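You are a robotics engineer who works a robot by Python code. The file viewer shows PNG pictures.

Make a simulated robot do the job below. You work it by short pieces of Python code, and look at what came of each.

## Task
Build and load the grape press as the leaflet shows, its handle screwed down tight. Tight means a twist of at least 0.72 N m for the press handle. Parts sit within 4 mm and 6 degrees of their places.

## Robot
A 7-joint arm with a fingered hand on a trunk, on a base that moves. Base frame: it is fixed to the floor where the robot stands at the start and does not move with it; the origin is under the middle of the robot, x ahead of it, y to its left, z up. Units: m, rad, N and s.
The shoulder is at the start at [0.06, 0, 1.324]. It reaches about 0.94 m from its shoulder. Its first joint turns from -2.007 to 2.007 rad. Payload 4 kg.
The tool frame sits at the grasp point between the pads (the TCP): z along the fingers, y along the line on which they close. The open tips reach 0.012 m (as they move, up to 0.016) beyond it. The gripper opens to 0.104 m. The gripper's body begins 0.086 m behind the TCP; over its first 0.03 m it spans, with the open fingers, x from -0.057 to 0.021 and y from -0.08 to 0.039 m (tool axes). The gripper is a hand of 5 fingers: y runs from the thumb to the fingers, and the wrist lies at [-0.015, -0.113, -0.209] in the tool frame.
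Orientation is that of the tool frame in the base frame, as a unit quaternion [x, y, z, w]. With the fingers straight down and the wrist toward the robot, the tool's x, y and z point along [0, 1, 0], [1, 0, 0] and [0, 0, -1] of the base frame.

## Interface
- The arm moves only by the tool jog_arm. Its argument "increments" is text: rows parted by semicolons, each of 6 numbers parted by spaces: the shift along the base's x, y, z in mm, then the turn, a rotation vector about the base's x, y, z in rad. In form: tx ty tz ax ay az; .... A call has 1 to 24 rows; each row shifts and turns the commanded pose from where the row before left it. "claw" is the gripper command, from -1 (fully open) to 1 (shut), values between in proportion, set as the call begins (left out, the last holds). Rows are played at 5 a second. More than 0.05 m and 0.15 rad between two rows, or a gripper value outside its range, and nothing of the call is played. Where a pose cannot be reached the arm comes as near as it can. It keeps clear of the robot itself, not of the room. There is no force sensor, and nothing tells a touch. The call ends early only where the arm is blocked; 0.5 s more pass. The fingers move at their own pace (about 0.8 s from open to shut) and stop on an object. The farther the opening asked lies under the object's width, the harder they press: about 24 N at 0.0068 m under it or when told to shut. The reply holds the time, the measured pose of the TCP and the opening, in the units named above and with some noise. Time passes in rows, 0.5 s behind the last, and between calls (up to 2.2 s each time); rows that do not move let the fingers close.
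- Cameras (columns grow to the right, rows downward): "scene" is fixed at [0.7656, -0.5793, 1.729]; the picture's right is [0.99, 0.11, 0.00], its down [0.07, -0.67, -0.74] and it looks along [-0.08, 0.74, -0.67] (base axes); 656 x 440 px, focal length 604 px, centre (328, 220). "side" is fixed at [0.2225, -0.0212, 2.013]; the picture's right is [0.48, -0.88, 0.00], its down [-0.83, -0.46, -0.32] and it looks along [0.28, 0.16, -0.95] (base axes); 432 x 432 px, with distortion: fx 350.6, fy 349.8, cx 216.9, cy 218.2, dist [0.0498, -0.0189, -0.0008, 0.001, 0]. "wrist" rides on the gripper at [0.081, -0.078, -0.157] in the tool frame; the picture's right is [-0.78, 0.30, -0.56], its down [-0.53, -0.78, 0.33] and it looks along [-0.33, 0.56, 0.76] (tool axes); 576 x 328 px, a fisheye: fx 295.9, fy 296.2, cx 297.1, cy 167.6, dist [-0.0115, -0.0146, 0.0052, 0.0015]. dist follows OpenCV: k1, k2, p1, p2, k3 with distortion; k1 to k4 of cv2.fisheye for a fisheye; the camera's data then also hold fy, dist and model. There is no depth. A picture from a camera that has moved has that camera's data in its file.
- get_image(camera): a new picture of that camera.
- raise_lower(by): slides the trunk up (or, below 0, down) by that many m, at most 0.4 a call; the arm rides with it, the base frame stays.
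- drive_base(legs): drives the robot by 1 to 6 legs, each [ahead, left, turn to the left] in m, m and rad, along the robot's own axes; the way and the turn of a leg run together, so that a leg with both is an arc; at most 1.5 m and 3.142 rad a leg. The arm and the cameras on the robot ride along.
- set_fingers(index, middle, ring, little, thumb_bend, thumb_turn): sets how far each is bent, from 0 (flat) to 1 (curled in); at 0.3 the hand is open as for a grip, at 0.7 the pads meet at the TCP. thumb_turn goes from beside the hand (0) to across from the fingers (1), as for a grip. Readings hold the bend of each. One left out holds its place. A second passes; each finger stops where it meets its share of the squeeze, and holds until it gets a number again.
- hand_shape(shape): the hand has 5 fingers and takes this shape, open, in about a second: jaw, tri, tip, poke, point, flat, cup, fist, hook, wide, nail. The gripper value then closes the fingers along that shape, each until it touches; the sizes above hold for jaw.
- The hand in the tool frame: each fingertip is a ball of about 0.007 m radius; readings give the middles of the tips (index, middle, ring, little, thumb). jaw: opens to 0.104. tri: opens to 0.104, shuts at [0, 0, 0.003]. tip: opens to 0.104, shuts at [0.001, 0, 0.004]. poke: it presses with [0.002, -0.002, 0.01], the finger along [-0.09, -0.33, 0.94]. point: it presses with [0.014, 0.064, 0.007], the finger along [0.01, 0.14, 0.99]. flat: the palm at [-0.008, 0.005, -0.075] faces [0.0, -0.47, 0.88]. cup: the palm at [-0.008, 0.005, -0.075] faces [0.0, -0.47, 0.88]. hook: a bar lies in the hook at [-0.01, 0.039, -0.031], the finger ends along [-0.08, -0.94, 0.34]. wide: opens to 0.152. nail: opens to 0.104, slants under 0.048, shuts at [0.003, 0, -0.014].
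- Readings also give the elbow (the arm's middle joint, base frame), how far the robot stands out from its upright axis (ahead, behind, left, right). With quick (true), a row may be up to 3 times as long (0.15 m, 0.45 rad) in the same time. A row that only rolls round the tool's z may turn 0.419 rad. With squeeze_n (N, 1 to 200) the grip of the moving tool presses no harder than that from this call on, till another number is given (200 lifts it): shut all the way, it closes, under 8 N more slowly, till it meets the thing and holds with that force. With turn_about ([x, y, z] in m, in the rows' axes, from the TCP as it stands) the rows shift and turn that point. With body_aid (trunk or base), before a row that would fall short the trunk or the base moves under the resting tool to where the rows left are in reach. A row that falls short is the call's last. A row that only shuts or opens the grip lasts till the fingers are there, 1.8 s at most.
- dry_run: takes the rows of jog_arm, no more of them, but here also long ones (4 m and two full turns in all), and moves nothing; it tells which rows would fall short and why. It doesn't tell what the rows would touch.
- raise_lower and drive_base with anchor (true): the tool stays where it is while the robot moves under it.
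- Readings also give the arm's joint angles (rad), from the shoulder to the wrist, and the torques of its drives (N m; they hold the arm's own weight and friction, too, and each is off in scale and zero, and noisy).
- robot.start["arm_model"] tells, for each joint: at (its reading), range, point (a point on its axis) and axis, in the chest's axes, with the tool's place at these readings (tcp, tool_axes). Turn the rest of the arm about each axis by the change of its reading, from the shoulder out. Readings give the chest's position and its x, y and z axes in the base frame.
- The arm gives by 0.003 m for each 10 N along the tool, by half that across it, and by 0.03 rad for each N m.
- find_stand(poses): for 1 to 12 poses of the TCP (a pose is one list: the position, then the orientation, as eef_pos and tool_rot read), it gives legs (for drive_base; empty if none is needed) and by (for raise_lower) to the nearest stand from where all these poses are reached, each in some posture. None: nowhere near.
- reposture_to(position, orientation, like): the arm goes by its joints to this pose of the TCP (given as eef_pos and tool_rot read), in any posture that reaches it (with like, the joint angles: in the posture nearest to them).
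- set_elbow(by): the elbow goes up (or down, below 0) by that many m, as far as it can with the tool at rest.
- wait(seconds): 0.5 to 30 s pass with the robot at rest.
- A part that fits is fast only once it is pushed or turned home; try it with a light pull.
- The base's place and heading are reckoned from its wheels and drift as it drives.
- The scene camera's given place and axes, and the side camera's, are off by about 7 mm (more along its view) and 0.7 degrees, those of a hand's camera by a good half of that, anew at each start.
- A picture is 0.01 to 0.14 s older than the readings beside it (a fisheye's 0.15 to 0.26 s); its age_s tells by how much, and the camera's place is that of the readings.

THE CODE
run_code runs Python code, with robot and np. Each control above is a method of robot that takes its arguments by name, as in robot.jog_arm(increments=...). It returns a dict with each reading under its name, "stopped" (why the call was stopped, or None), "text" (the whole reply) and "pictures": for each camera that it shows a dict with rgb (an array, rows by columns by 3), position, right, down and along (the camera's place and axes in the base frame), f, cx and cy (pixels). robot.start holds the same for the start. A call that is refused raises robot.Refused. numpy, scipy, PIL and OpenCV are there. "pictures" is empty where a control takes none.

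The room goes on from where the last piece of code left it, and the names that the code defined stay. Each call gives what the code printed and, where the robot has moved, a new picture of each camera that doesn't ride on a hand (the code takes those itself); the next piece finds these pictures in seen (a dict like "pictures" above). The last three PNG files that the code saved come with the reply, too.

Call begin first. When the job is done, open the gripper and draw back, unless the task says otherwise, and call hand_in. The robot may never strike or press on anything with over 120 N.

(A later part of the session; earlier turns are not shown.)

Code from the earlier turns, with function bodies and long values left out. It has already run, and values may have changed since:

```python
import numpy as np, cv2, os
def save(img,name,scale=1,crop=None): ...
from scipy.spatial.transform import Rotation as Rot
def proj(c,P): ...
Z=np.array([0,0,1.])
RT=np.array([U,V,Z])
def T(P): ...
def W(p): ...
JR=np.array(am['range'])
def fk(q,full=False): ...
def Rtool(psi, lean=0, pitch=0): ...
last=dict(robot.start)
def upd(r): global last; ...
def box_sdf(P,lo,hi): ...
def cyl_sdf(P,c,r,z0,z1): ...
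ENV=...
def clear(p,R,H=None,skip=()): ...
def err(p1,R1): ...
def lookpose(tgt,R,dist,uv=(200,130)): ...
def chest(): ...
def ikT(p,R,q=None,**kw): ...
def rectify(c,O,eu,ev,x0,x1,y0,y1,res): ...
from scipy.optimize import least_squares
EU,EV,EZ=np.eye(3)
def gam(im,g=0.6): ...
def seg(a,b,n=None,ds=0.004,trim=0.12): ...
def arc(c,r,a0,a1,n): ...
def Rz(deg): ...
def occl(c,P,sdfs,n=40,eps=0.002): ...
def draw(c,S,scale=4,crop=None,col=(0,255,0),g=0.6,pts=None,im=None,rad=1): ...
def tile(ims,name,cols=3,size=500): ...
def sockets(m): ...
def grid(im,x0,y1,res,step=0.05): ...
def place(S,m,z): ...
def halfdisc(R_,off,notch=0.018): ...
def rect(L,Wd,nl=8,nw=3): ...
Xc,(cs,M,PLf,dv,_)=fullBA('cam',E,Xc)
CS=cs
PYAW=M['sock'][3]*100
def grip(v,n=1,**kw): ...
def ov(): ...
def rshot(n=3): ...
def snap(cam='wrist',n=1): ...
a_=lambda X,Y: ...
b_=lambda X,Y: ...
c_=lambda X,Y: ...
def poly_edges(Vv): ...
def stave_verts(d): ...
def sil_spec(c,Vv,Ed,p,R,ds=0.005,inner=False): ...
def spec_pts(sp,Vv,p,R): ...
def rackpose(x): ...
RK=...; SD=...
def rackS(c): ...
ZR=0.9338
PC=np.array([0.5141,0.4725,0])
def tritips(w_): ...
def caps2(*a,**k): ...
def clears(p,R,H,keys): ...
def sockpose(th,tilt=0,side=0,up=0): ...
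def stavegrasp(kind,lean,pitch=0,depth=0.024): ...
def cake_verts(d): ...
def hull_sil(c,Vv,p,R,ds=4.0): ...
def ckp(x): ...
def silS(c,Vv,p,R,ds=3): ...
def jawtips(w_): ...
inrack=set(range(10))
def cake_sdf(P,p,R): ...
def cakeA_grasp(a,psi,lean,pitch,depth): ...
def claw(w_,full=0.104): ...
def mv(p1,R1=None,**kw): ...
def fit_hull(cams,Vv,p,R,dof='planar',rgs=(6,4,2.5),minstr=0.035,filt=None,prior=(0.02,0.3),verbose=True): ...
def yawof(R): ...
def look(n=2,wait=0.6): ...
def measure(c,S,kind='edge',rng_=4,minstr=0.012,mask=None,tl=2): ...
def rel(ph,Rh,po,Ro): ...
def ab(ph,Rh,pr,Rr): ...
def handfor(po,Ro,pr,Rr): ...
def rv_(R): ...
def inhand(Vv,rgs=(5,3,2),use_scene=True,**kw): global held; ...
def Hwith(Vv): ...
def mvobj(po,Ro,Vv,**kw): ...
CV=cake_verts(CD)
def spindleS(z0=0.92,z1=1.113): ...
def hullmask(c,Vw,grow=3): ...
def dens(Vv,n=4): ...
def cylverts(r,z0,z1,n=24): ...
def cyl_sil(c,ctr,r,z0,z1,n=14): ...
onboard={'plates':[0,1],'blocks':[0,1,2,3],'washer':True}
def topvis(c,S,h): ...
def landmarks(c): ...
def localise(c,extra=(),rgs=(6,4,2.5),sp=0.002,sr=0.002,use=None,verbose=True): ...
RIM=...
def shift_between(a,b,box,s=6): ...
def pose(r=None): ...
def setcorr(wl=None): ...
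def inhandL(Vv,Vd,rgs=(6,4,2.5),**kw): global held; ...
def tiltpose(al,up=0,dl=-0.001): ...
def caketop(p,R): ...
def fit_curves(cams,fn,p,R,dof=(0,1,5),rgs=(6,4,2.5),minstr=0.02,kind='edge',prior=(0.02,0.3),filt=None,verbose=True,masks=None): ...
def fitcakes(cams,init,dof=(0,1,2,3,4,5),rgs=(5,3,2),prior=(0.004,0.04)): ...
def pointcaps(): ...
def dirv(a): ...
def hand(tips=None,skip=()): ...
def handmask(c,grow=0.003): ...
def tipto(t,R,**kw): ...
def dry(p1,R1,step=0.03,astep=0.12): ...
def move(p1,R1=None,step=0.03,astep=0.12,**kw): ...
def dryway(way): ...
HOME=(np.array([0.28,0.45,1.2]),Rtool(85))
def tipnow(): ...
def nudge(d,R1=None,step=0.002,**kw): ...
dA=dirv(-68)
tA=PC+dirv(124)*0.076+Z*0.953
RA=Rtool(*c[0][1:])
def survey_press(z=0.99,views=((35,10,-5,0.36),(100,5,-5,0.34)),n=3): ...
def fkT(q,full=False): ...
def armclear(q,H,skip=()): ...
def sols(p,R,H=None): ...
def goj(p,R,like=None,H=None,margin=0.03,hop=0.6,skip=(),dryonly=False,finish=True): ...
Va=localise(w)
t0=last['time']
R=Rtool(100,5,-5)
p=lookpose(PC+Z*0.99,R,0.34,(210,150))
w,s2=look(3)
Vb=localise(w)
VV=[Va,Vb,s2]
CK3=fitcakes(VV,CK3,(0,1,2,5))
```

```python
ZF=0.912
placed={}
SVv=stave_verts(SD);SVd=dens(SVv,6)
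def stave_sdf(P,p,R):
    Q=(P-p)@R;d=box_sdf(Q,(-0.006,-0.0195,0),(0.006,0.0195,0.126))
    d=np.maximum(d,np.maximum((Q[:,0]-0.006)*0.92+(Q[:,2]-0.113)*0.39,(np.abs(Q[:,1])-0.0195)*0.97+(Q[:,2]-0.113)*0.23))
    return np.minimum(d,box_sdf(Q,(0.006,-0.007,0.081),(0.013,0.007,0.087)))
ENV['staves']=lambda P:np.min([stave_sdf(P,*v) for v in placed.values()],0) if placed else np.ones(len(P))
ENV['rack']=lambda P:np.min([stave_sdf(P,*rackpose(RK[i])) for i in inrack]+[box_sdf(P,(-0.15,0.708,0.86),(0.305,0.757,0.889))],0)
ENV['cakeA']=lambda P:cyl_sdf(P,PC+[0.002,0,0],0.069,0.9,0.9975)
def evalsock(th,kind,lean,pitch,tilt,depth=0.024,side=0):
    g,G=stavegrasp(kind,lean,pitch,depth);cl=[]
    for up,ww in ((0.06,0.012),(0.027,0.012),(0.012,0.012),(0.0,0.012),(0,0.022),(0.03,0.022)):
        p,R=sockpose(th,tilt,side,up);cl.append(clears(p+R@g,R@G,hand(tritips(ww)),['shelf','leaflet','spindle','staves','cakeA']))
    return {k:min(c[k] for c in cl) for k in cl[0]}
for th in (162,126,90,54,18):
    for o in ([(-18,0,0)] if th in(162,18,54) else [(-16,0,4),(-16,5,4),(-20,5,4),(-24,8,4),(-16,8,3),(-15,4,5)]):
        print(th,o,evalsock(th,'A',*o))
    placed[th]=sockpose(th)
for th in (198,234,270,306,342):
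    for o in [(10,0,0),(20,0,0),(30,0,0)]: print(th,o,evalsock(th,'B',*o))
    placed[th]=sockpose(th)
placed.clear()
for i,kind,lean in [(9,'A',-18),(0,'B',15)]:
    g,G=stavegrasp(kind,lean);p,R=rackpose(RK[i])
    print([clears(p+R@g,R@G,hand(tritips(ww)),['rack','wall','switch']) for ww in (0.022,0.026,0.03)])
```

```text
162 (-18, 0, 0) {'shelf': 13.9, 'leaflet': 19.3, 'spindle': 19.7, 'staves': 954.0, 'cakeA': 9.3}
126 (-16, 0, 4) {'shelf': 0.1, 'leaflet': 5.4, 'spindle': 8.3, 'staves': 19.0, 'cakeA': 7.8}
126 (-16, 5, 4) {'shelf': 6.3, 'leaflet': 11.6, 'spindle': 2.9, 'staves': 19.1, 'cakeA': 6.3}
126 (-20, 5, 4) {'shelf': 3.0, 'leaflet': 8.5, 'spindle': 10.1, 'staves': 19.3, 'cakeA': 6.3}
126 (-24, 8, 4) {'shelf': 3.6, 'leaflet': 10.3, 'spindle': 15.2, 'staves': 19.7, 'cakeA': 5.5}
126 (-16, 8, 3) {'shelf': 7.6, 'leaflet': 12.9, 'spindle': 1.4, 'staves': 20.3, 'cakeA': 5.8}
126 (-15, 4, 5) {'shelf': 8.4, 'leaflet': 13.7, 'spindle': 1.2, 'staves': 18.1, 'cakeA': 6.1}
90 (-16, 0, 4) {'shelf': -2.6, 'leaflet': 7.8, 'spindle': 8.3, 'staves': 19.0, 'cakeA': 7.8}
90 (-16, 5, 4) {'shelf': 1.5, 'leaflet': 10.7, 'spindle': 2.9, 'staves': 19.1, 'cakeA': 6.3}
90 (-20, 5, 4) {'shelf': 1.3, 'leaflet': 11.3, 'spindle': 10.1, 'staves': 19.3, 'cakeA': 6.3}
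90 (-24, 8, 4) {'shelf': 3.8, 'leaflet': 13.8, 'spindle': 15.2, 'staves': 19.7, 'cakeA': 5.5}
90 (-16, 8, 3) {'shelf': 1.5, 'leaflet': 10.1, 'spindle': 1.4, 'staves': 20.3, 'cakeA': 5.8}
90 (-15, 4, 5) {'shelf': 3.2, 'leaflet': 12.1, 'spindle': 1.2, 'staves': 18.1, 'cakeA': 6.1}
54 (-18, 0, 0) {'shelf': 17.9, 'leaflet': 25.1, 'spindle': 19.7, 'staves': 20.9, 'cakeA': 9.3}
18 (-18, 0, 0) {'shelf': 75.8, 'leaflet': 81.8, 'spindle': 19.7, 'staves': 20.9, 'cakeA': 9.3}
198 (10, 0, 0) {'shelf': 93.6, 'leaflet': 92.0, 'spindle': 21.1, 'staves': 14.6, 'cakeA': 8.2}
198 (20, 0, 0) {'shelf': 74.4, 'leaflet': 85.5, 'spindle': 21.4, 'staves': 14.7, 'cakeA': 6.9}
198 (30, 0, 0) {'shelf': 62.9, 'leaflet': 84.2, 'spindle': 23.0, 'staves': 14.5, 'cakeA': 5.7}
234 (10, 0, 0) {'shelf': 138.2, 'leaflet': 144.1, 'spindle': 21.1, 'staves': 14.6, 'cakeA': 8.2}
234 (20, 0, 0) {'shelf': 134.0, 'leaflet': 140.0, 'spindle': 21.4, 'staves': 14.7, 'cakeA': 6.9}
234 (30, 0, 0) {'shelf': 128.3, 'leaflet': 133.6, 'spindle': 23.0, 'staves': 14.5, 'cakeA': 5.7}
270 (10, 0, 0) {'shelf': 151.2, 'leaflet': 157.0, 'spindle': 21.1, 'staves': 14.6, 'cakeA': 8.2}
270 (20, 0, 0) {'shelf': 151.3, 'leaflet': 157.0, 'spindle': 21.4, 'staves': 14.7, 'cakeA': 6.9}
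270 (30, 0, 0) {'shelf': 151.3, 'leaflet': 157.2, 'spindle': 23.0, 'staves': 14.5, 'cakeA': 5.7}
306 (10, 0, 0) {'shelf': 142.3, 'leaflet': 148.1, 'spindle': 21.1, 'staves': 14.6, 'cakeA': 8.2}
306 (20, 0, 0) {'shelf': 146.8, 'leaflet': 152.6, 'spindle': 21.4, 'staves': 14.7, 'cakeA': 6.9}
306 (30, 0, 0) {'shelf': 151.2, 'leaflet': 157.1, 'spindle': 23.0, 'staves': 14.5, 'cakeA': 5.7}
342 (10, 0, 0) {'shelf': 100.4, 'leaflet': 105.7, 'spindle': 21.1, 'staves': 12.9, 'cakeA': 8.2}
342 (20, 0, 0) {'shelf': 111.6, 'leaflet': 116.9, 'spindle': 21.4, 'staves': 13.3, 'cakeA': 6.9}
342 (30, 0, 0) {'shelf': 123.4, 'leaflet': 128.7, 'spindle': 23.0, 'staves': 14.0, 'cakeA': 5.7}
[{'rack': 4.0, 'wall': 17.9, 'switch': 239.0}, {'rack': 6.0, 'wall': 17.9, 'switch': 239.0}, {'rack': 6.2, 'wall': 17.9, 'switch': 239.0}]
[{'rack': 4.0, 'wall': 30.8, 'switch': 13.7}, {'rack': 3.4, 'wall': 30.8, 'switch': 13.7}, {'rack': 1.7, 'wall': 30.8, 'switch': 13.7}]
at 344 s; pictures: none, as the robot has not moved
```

```python
p,R=pose();mv(p+[-0.02,-0.01,0.07],R);goj(*HOME)
upd(robot.hand_shape(shape='tri'));grip(claw(0.028),3);print(last['gripper_width'],last['fingertips'])
def rackgrasp(i,kind,lean,pitch=0,depth=0.024):
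    g,G=stavegrasp(kind,lean,pitch,depth);p,R=rackpose(RK[i]);R=Rz(0.6);return p+R@g,R@G
pg,Rg=rackgrasp(9,'A',-18)
for c,q in sols(pg,Rg)[:3]: print(round(c,2),q.round(2))
goj(pg+[-0.01,-0.05,0.10],Rg);mv(pg+[0,0,0.045],Rg);print(last['joint angles'],T(last['elbow']))
w,s2=look();wl=localise(w)
def stS(c,p,R): return silS(c,SVv,p,R)
save(draw(wl,np.vstack([stS(wl,*rackpose(RK[9]))]+[l[0] for l in landmarks(wl)]),2.5,(0,0,576,328)),'a.png')
```

```text
goj [ 0.4   0.1   0.16  2.3   0.68  0.12 -0.81] dev 0.06 clear 0.076 spindle err [1.2 0.2 0.2]
0.0281 [[0.0095, 0.0206, 0.0033], [-0.0085, 0.0214, 0.0045], [-0.0247, -0.0072, -0.0549], [-0.0363, -0.0076, -0.0616], [0.0, -0.0217, 0.0031]]
0.4 [-0.37  1.38 -0.6   1.07 -0.19  0.64  2.09]
0.44 [-0.2   1.3  -0.25  1.07 -0.71  0.72  2.35]
0.6 [-0.01  1.29  0.1   1.07  2.02 -0.86 -0.63]
goj [-0.48  1.07 -0.63  1.4  -0.26  0.62  2.06] dev 0.04 clear 0.039 shelf err [-0.4 -1.1  0.9]
[-0.382, 1.262, -0.597, 1.157, -0.222, 0.648, 2.065] [0.0956 0.3795 1.4286]
Traceback (most recent call last):
  File "code73", line 9, in <module>
    w,s2=look();wl=localise(w)
                   ~~~~~~~~^^^
  File "code43", line 34, in localise
    x=np.zeros(6);fimg(c);L=[l for l in landmarks(c) if use is None or l[2] in use]
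                                        ~~~~~~~~~^^^
  File "code43", line 27, in landmarks
    S=spec_pts(sil_spec(c,stave_verts(SD),SE,*rackpose(RK[i])),stave_verts(SD),*rackpose(RK[i]));L.append((S[S[:,2]>0.975],'edge','stave'))
  File "code30", line 28, in spec_pts
    a=Vv[sp[:,0].astype(int)];b=Vv[sp[:,1].astype(int)];t=(b-a)/np.linalg.norm(b-a,axis=1)[:,None]
         ~~^^^^^
IndexError: too many indices for array: array is 1-dimensional, but 2 were indexed
at 363 s; pictures: scene, side
```

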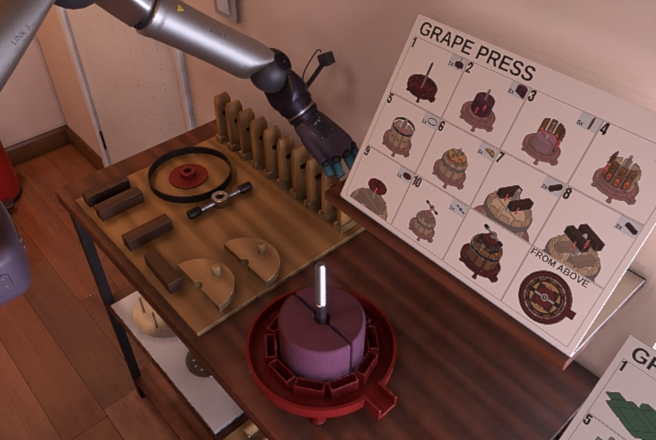

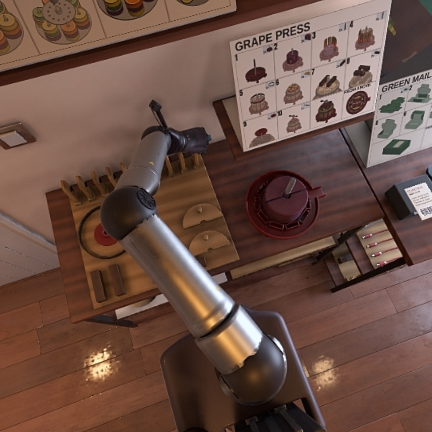

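```python
def landmarks(c):
    L=[(sockets(M['sock']),'ridge','sock')]
    S=arc(PC+Z*RIM[1],RIM[0],14,346,80);nrm=np.cross(S[:,3:],Z);L.append((S[((c['position']-S[:,:3])*nrm).sum(1)<0],'edge','rim'))
    m=M['plates']
    for i in onboard['plates']: S=place(halfdisc(m[7],m[8]),m[3*i:3*i+3],m[6]);L.append((S[topvis(c,S,0.015)],'edge','plate'))
    m=M['blocks']
    for i in onboard['blocks']: S=place(rect(m[13],m[14]),m[3*i:3*i+3],m[12]);L.append((S[topvis(c,S,0.027)],'edge','block'))
    for i in inrack:
        p,R=rackpose(RK[i]);d=p+Z*0.12-c['position']
        if d@c['along']<0.5*np.linalg.norm(d): continue
        S=silS(c,SVv,p,R,3);L.append((S[S[:,2]>0.965],'edge','stave'))
    if c['position'][1]<0.56: L.append((seg((0.39,0.5947,1.0834),(0.80,0.5962,1.0834),30),'edge','shelf'))
    return [l for l in L if len(l[0])]
OCC=[dens(cylverts(0.071,0.91,0.998))+PC+[0.002,0,0]]
wl=localise(w)
def stS(c,p,R): return silS(c,SVv,p,R)
save(draw(wl,np.vstack([stS(wl,*rackpose(RK[9]))]+[l[0] for l in landmarks(wl)]),2.5,(0,0,576,328)),'a.png')
```

```text
loc {'sock': 9, 'rim': 8, 'stave': 34} med 0.19 hand shift [ 0.7 -0.3  1.9] [0.03 0.01 0.08]
at 363 s; pictures: a.png
```

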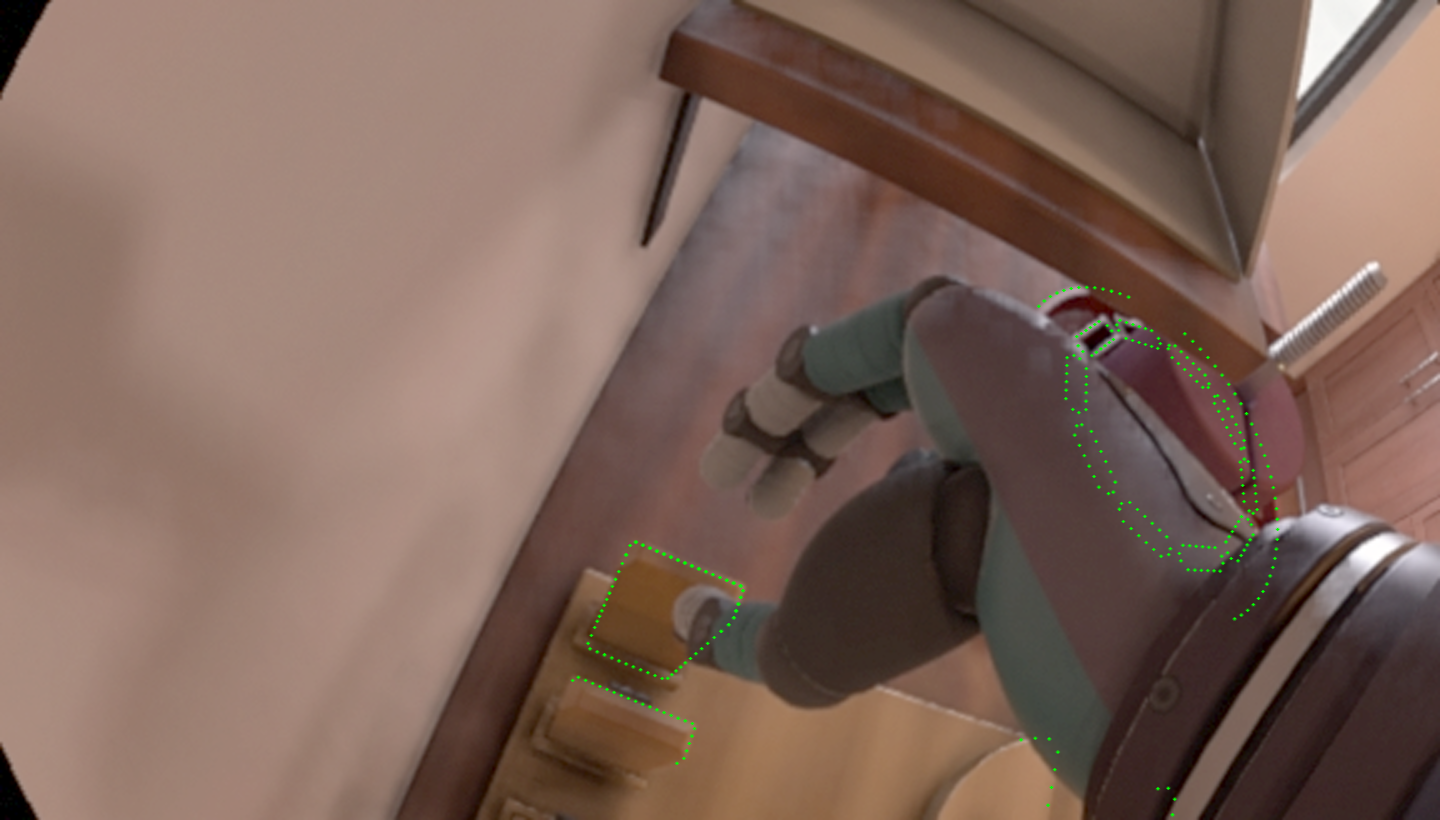

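```python
setcorr(wl)
mv(pg+[0,0,0.022],Rg,step=0.01,margin=0.002);mv(pg,Rg,step=0.007,margin=0.001,fix=2);print(err(pg,Rg))
w,s2=look();wl=localise(w);a0=draw(wl,stS(wl,*rackpose(RK[9])),4,(180,120,380,328))
r=grip(1,3);print(r['gripper_width'],r['fingertips'],r['joint torques'])
held=rel(*wl['hand'],*rackpose(RK[9]));inrack.discard(9)
r=nudge([0,0,0.012],step=0.004);print(r['joint torques']);r=nudge([0,0,0.028],step=0.007);print(r['gripper_width'],r['fingertips'],r['joint torques'])
w,s2=look(3);a1=draw(w,stS(w,*ab(*w['hand'],*held)),4,(180,120,380,328))
tile([a0,a1],'a.png',2,750)
```

```text
(array([-1.4542, -0.2955,  0.0695]), array([-0.0814,  0.6466, -0.0839]))
loc {'sock': 14, 'rim': 12, 'stave': 38} med 0.2 hand shift [ 0.5 -0.7 -1.2] [0.02 0.03 0.12]
0.0059 [[0.0105, 0.0092, 0.0034], [-0.0097, 0.0089, 0.0046], [-0.0248, -0.0083, -0.061], [-0.0349, -0.0077, -0.0672], [-0.0001, -0.0123, 0.003]] [-0.25, -23.2, -4.98, -3.89, -0.24, 0.03, -0.05]
[0.02, -23.51, -5.09, -4.19, -0.27, 0.05, -0.05]
0.0057 [[0.0085, 0.008, 0.0044], [-0.0107, 0.0078, 0.0043], [-0.0249, -0.0048, -0.0657], [-0.0375, -0.007, -0.0708], [-0.0001, -0.0123, 0.003]] [-0.06, -23.24, -5.33, -3.99, -0.31, 0.1, -0.06]
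at 374 s; pictures: scene, side, a.png
```

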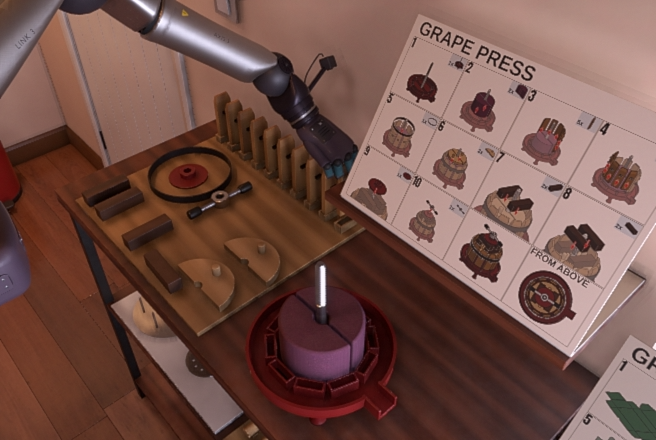

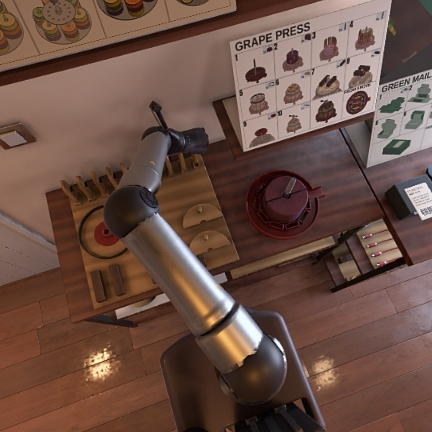

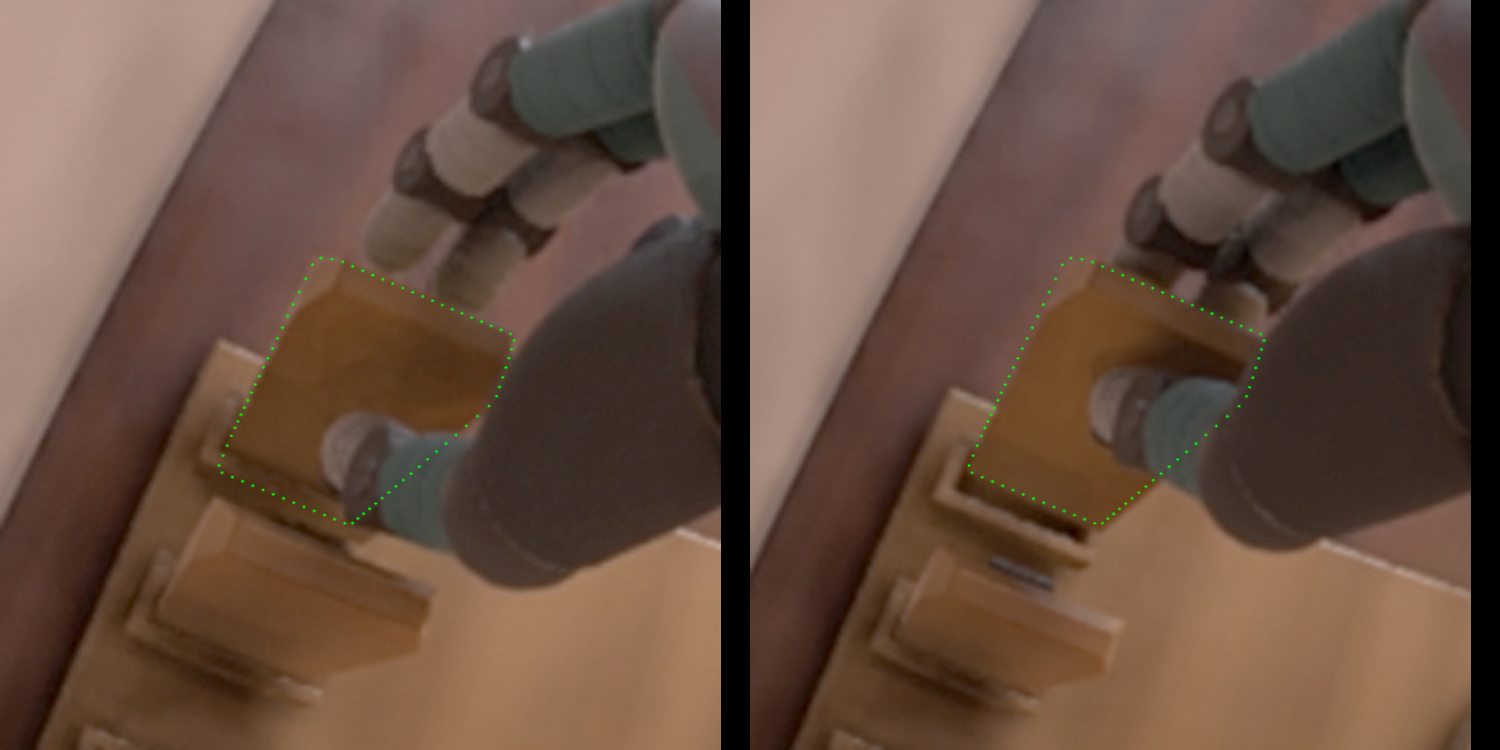

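```python
setcorr();p,R=pose();mv(p+[0,-0.005,0.04],R,H=Hwith(SVd),margin=0.003);mv(p+[-0.02,-0.15,0.08],R,H=Hwith(SVd),margin=0.003)
po,Ro=sockpose(162);ph,Rh=handfor(np.array([0.33,0.44,1.0]),Ro,*held)
for c,q in sols(ph,Rh)[:3]: print(round(c,2),q.round(2))
mv((0.26,0.47,1.13),Rtool(60,-18),H=Hwith(SVd));print(last['joint angles'])
goj(ph,Rh,H=Hwith(SVd))
w,s2=look(3);po,Ro=ab(*w['hand'],*held)
tile([draw(w,stS(w,po,Ro),4,(180,120,380,328)),draw(s2,stS(s2,po,Ro),8),gam(s2['rgb'][170:330,150:330])],'a.png',2,750)
```

```text
0.54 [ 0.12  0.91 -0.6   1.64 -2.16 -1.47  0.84]
0.69 [ 0.9   0.87  0.5   1.64  0.24  1.12 -1.79]
0.71 [ 0.62  0.81  0.1   1.64  0.54  1.2  -2.01]
[-0.723, 0.66, -1.035, 2.367, -0.883, -0.593, 1.627]
goj [ 0.11  0.91 -0.61  1.64 -2.15 -1.48  0.83] dev 0.01 clear 0.082 press err [-1.  -0.9  2. ]
at 383 s; pictures: scene, side, a.png
```

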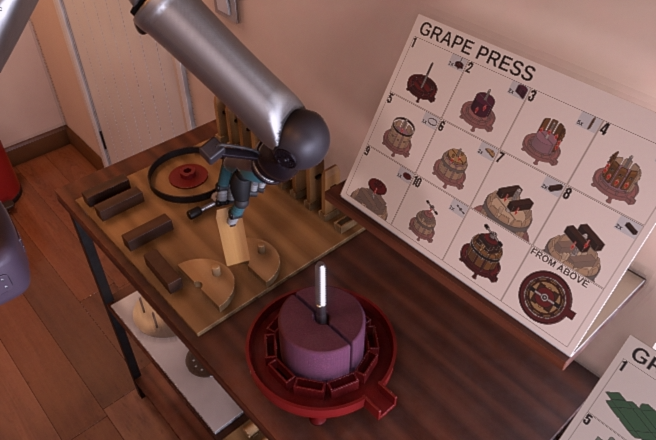

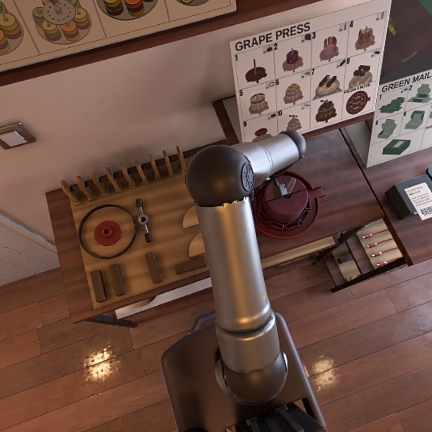

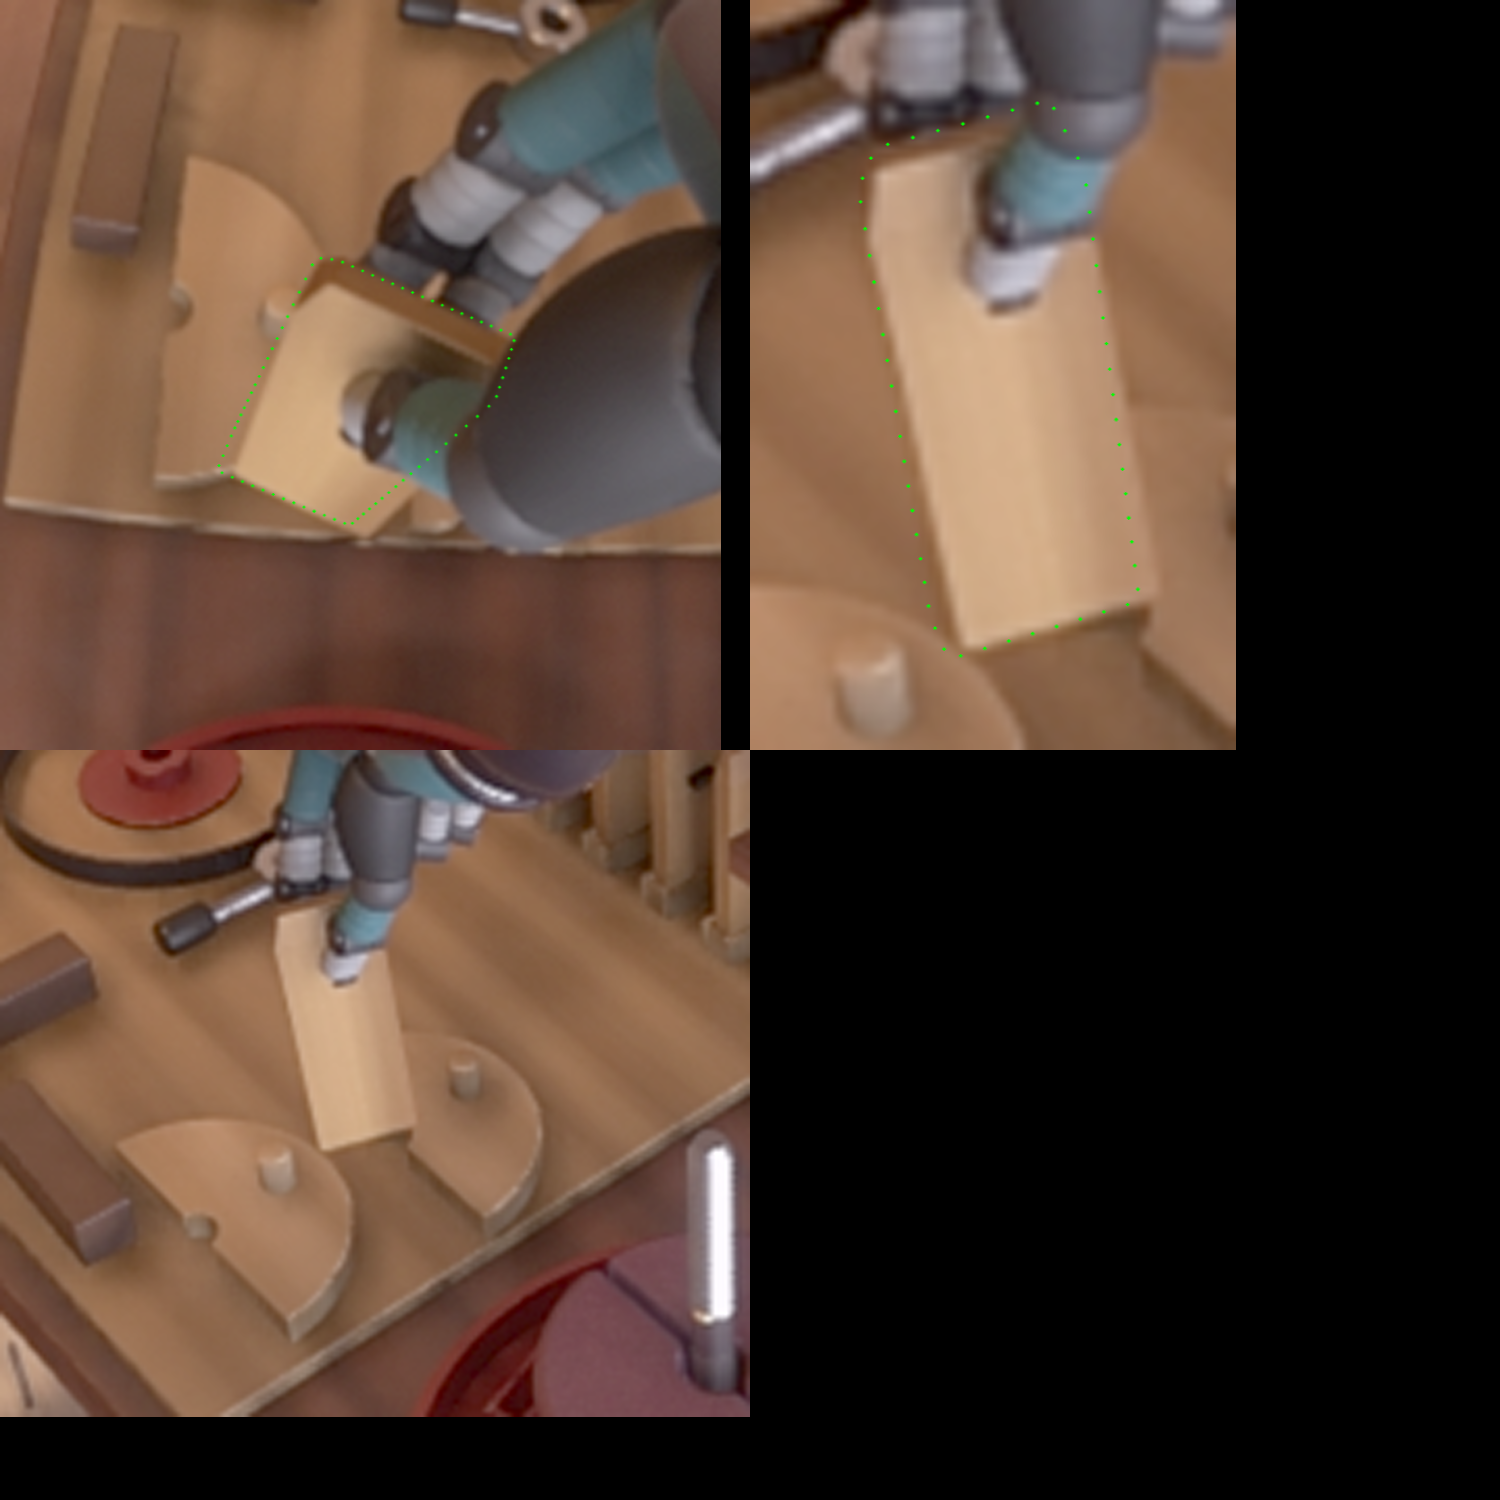

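```python
GP=np.array([0,0,0.102])
def fitstave(cams,po,Ro,rgs=(6,4,2.5),prior=(0.0012,0.05),zmin=None,verbose=True):
    def filt(c,S):
        o=occl(c,S[:,:3],[ENV['cakeA'],ENV['spindle'],ENV['shelf'],ENV['staves']],70,0.001)
        return ~o&(S[:,2]>0.937)
    p,R=fit_hull(cams,SVv-GP,po+Ro@GP,Ro,'full',rgs,0.03,filt,prior,verbose)
    return p-R@GP,R
def occ_now(): return [SVd@R.T+p for p,R in placed.values()]
def stavelook(th,tilt=0,scene=True,n=3,show=None,rgs=(6,4,2.5),prior=(0.0012,0.05)):
    global held
    w,s2=look(n);po,Ro=ab(*w['hand'],*held)
    wl=localise(w,[SVd@Ro.T+po]+occ_now());setcorr(wl);po,Ro=ab(*wl['hand'],*held)
    po,Ro=fitstave([wl,s2] if scene else [wl],po,Ro,rgs,prior);h2=rel(*wl['hand'],po,Ro)
    ps,Rs=sockpose(th);Rt=sockpose(th,tilt)[1]
    print('foot in socket frame',((Rs.T@(po-ps))*1000).round(1),'ang',rv_(Rt.T@Ro),'| in hand',((held[1].T@(h2[0]-held[0]))*1000).round(1),rv_(held[1].T@h2[1]),last['joint torques']);held=h2
    if show:
        S=np.vstack([stS(wl,po,Ro),sockets(M['sock'])])
        tile([draw(wl,S,4,(150,110,380,328)),draw(s2,stS(s2,po,Ro),7,(250,220,410,400))],show,2,750)
    return wl,s2,po,Ro
po,Ro=fitstave([w,s2],po,Ro,(8,5,3));held=rel(*w['hand'],po,Ro)
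ps,Rs=sockpose(162,0,0,0.072)
mvobj(ps+[-0.03,-0.005,0.01],Rs,SVd,step=0.015,margin=0.004);mvobj(ps,Rs,SVd,step=0.008,margin=0.003);print(last['joint angles'])
wl,s2,po,Ro=stavelook(162,show='a.png')
save(draw(wl,np.vstack([l[0] for l in landmarks(wl)]),2.5,(0,0,576,328)),'b.png')
```

```text
fit n 87 med 0.14 inl 0.9
[0.337, 1.185, -0.599, 1.096, -2.192, -1.728, 0.915]
loc {'sock': 11, 'rim': 31, 'plate': 27, 'block': 74, 'stave': 109} med 0.22 hand shift [ 0.7 -1.3 -0.1] [ 0.16 -0.04  0.06]
fit n 73 med 0.23 inl 0.74
foot in socket frame [ 0.1  1.3 75.8] ang [ 0.51 -5.43  1.86] | in hand [0.7 0.6 3.1] [ 0.63 -5.69  1.67] [-0.4, -22.56, -3.53, -4.15, 0.54, -0.98, -0.02]
at 388 s; pictures: scene, side, a.png, b.png
```

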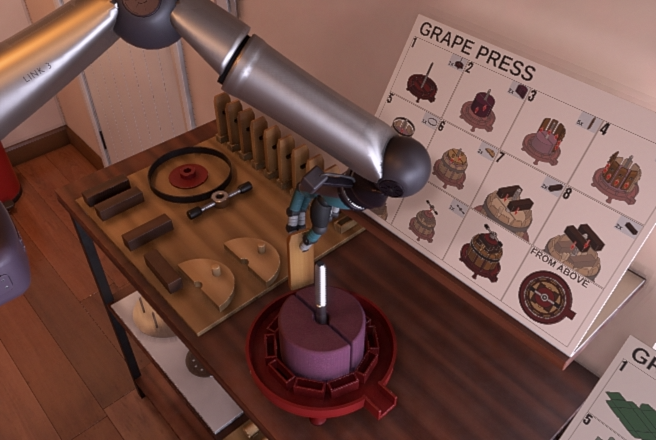

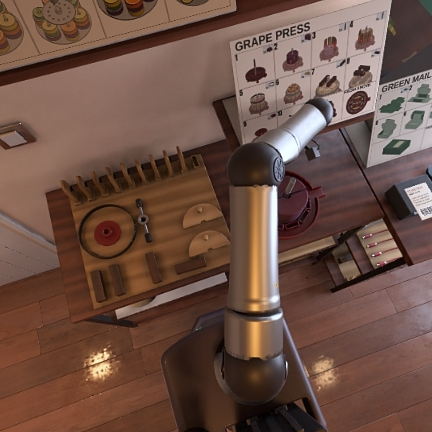

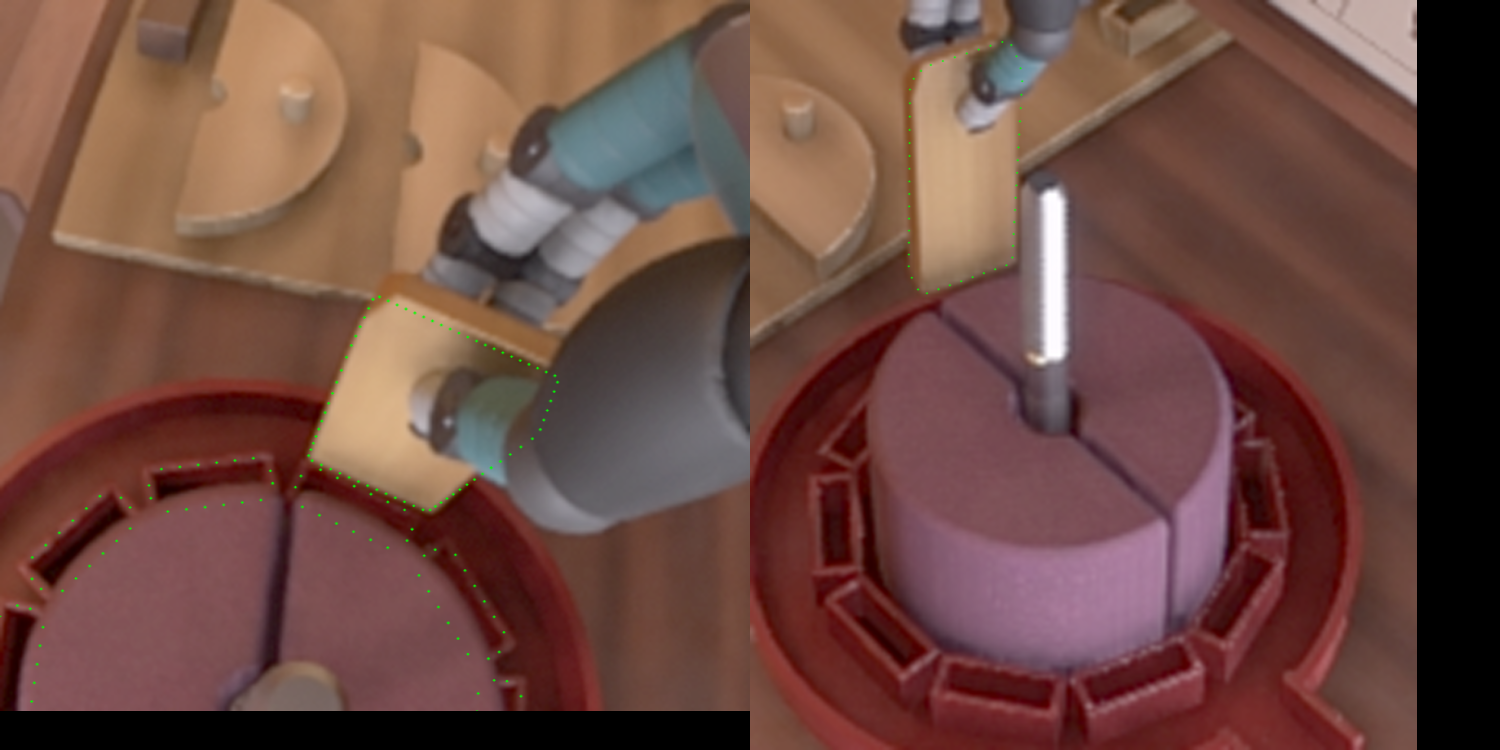

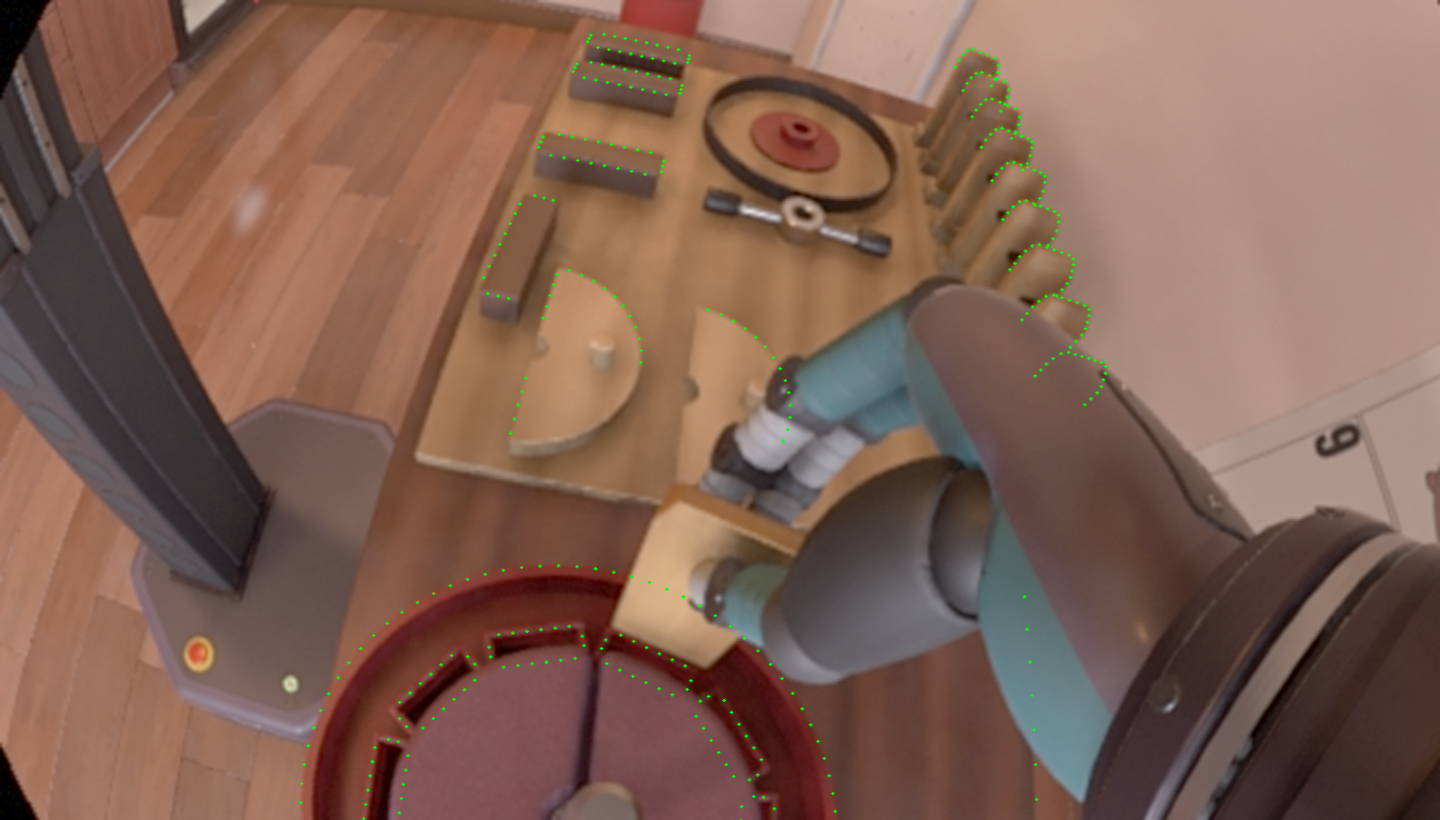

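```python
SE2=[e for e in poly_edges(SVv) if e[2]@e[3]<0.95]
def stave_spec(c,p,R,ds=3.0):
    cp=R.T@(c['position']-p);o=[];uv=proj(c,SVv@R.T+p)
    for a,b,n1,n2 in SE2:
        d=cp-(SVv[a]+SVv[b])/2;d/=np.linalg.norm(d);f1,f2=d@n1,d@n2
        if max(f1,f2)<=0.02: continue
        n=int(np.linalg.norm(uv[a]-uv[b])/ds)
        if n>=2: o+=[(a,b,t,min(f1,f2)<=0.02) for t in (np.arange(n)+1)/(n+1)]
    return np.array(o,float)
def fitstave(cams,po,Ro,verbose=True,prior=(0.0012,0.05),rg0=7):
    g0=po+Ro@GP;pw=np.array([prior[0]]*3+[prior[1],prior[1],0.025]);y=np.zeros(6)
    def P_(y):
        R=Ro@Rot.from_rotvec(y[3:]).as_matrix();return g0+Ro@y[:3]-R@GP,R
    for it,rg in enumerate((rg0,4,2.5,2,1.6)):
        E=[];p,R=P_(y)
        for c in cams:
            sp=stave_spec(c,p,R);S=spec_pts(sp,SVv,p,R);zl=((S[:,:3]-p)@R)[:,2];k=0.65 if c.get('model')!='fisheye' else 1
            ok,q,n,st=measure(c,S,'edge',max(1.3,rg*k),0.03)
            ok&=~occl(c,S[:,:3],[ENV['cakeA'],ENV['spindle'],ENV['shelf'],ENV['staves']],70,0.001)&(S[:,2]>0.937)
            if it<2: ok&=(zl<0.075)
            uv=proj(c,S[:,:3]);D=uv[:,None]-uv[None];dn=np.abs((D*n[:,None]).sum(2));dt=np.abs(D[...,0]*n[:,None,1]-D[...,1]*n[:,None,0])
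            oth=(sp[:,None,0]!=sp[None,:,0])|(sp[:,None,1]!=sp[None,:,1]);par=np.abs(n@n.T)>0.9
            gap=np.where(oth&par&(dt<2),dn,99).min(1)
            wt=np.where(gap<1.2,0.7,np.where(gap<max(3,rg*k),0.35,1.0))*np.minimum(1,st/0.1)*(1 if k==1 else 0.7)
            if ok.sum()>1: E.append((c,sp[ok],q[ok],n[ok],wt[ok]))
        sg=max(0.4,rg/5)
        def raw(y): return [((proj(c,spec_pts(sp,SVv,*P_(y))[:,:3])-q)*n).sum(1) for c,sp,q,n,wt in E]
        def f(y):
            r1=np.concatenate(raw(y))/sg;return np.r_[np.sign(r1)*np.sqrt(np.log1p(r1**2))*np.concatenate([e[4] for e in E]),y/pw*(1 if it>=2 else np.array([4,4,4,1,1,4]))]
        y=least_squares(f,y,x_scale=pw).x
    if verbose: print('stave fit',[(len(r_),np.median(np.abs(r_)).round(2)) for r_ in raw(y)],(y[:3]*1000).round(1),np.degrees(y[3:]).round(1))
    return P_(y)
def stS(c,p,R): return spec_pts(stave_spec(c,p,R),SVv,p,R)
def nominal_held(kind,lean,pitch=0,depth=0.024):
    g,G=stavegrasp(kind,lean,pitch,depth);t=np.array(last['fingertips']);yc=(t[4,1]+t[:2,1].mean())/2
    return -G.T@g+[0,yc,0],G.T
held=nominal_held('A',-18)
def report(th,po,Ro,tilt=0):
    ps,Rs=sockpose(th);print('foot in socket frame',((Rs.T@(po-ps))*1000).round(1),'ang',rv_(sockpose(th,tilt)[1].T@Ro))
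for cams in ([wl],[s2],[wl,s2]):
    po,Ro=fitstave(cams,*ab(*wl['hand'],*held));report(162,po,Ro)
held=rel(*wl['hand'],po,Ro)
tile([draw(wl,stS(wl,po,Ro),6,(230,170,350,290)),draw(s2,stS(s2,po,Ro),10,(270,220,340,300))],'a.png',2,750)
```

```text
stave fit [(30, np.float64(0.09))] [ 1.  -0.5  0.4] [-1.8 -0.3 -1.2]
foot in socket frame [ 1.8  1.9 69.5] ang [ 0.46 -1.63  2.77]
stave fit [(42, np.float64(0.41))] [-0.4 -1.2  0.3] [-3.2 -1.  -0.4]
foot in socket frame [ 2.  -1.3 69.4] ang [-0.95 -2.44  3.48]
stave fit [(29, np.float64(0.11)), (34, np.float64(0.6))] [ 0.6 -0.5  1.2] [-1.8 -0.4 -1.3]
foot in socket frame [ 1.6  1.8 70.3] ang [ 0.44 -1.76  2.69]
at 388 s; pictures: a.png
```

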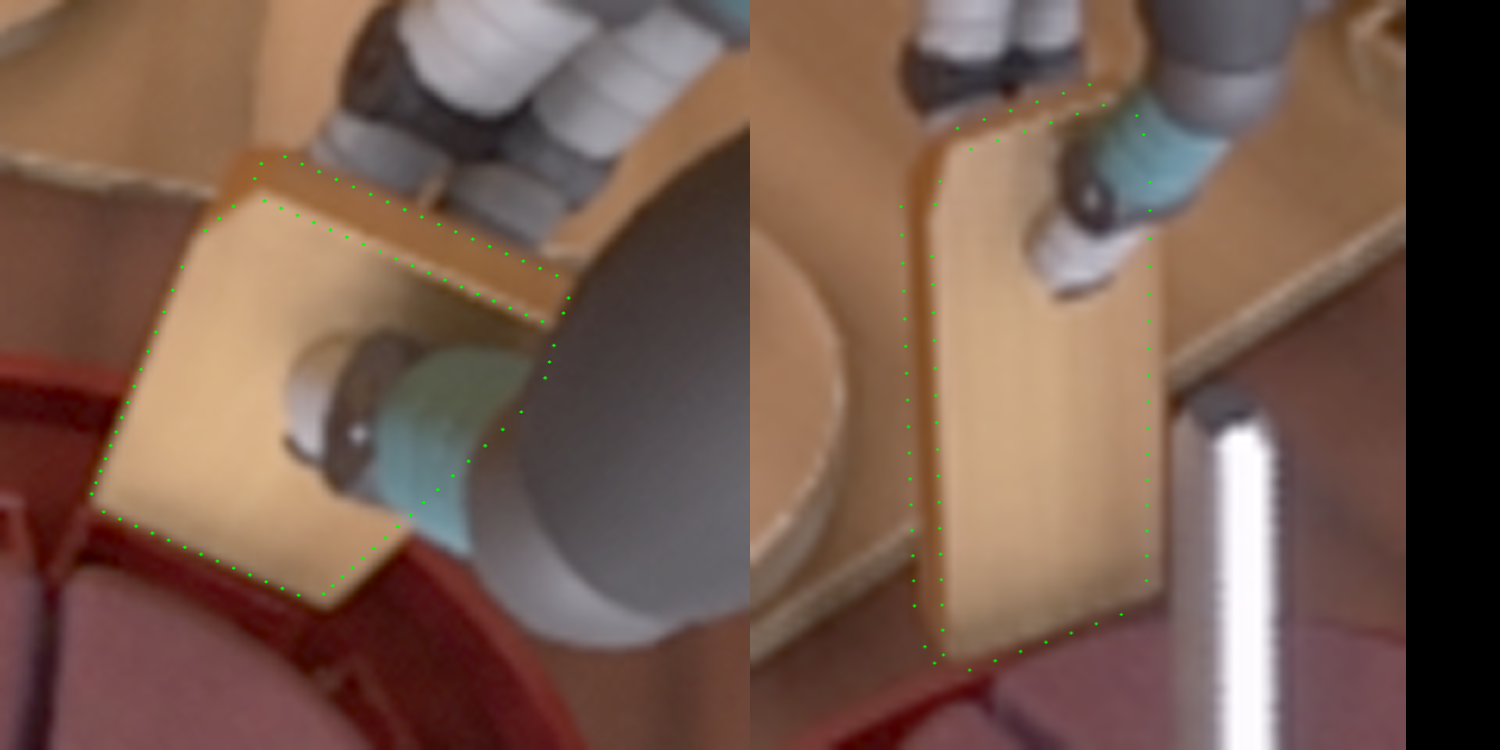

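```python
_look=look
def look(n=2,wait=0.6):
    w,s2=_look(n,wait);w['mask']=handmask(w,0.0005);s2['mask']=handmask(dict(s2,tips=w['tips']),0.001);return w,s2
wl['mask']=handmask(wl,0.0005);s2['mask']=handmask(dict(s2,tips=wl['tips']),0.001)
SD0=SD.copy();x=np.r_[np.zeros(6),SD[1]+0.0015,SD[0],SD[2],0,0,0];g0=po+Ro@GP;Ro0=Ro.copy()
def P_(x):
    R=Ro0@Rot.from_rotvec(x[3:6]).as_matrix();d=SD0.copy();d[1],d[0],d[2]=x[6:9];d[4]+=x[6]-SD0[1];return stave_verts(d),g0+x[:3]-R@GP,R
for rg in (3,2,1.5):
    E=[];Vv,p,R=P_(x)
    for ci,c in enumerate((wl,s2)):
        sp=stave_spec(c,p,R,2);S=spec_pts(sp,Vv,p,R);ok,q,n,st=measure(c,S,'edge',rg,0.03);E.append((ci,c,sp[ok],q[ok],n[ok]))
    s=least_squares(lambda x:np.concatenate([((proj(c,spec_pts(sp,*P_(x))[:,:3]+x[9:]*ci)-q)*n).sum(1) for ci,c,sp,q,n in E]+[x[:3]/0.002*0.3,x[9:]/0.001*0.3,[(x[8]-SD0[2])/0.001*0.3]]),x,loss='cauchy',f_scale=0.4,x_scale=0.001);x=s.x;print(x*1000,np.median(np.abs(s.fun)))
Vv,p,R=P_(x);report(162,p,R)
tile([draw(wl,spec_pts(stave_spec(wl,p,R),Vv,p,R),6,(230,170,350,290)),draw(s2,spec_pts(stave_spec(s2,p,R),Vv,p+x[9:],R),10,(270,220,340,300))],'a.png',2,750)
save(grid(gam(rectify(CS[5],PC+Z*ZR,Rz(234+PYAW)[:,1],Rz(234+PYAW)[:,0],-0.03,0.03,0.065,0.10,0.00005)),-0.03,0.10,0.00005,0.01),'b.png')
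```

```text
[  1.2749   0.8383   3.7915   1.4202  12.0489   2.5471  41.0847  10.1249 124.466   -0.1089   0.2483   0.0477] 0.08888177227336931
[  1.6283   0.6741   3.389    0.2361   5.8631  -5.4304  40.9159  10.3725 124.8686  -0.2369   0.2733   0.2065] 0.08464058869425325
[  1.539    0.6801   3.1968  -0.0525   6.3059  -4.9074  40.9434  10.3592 124.8843  -0.2834   0.3481   0.2508] 0.08428652496776674
foot in socket frame [-0.3  0.6 73.5] ang [ 0.43 -1.39  2.41]
at 388 s; pictures: a.png, b.png
```

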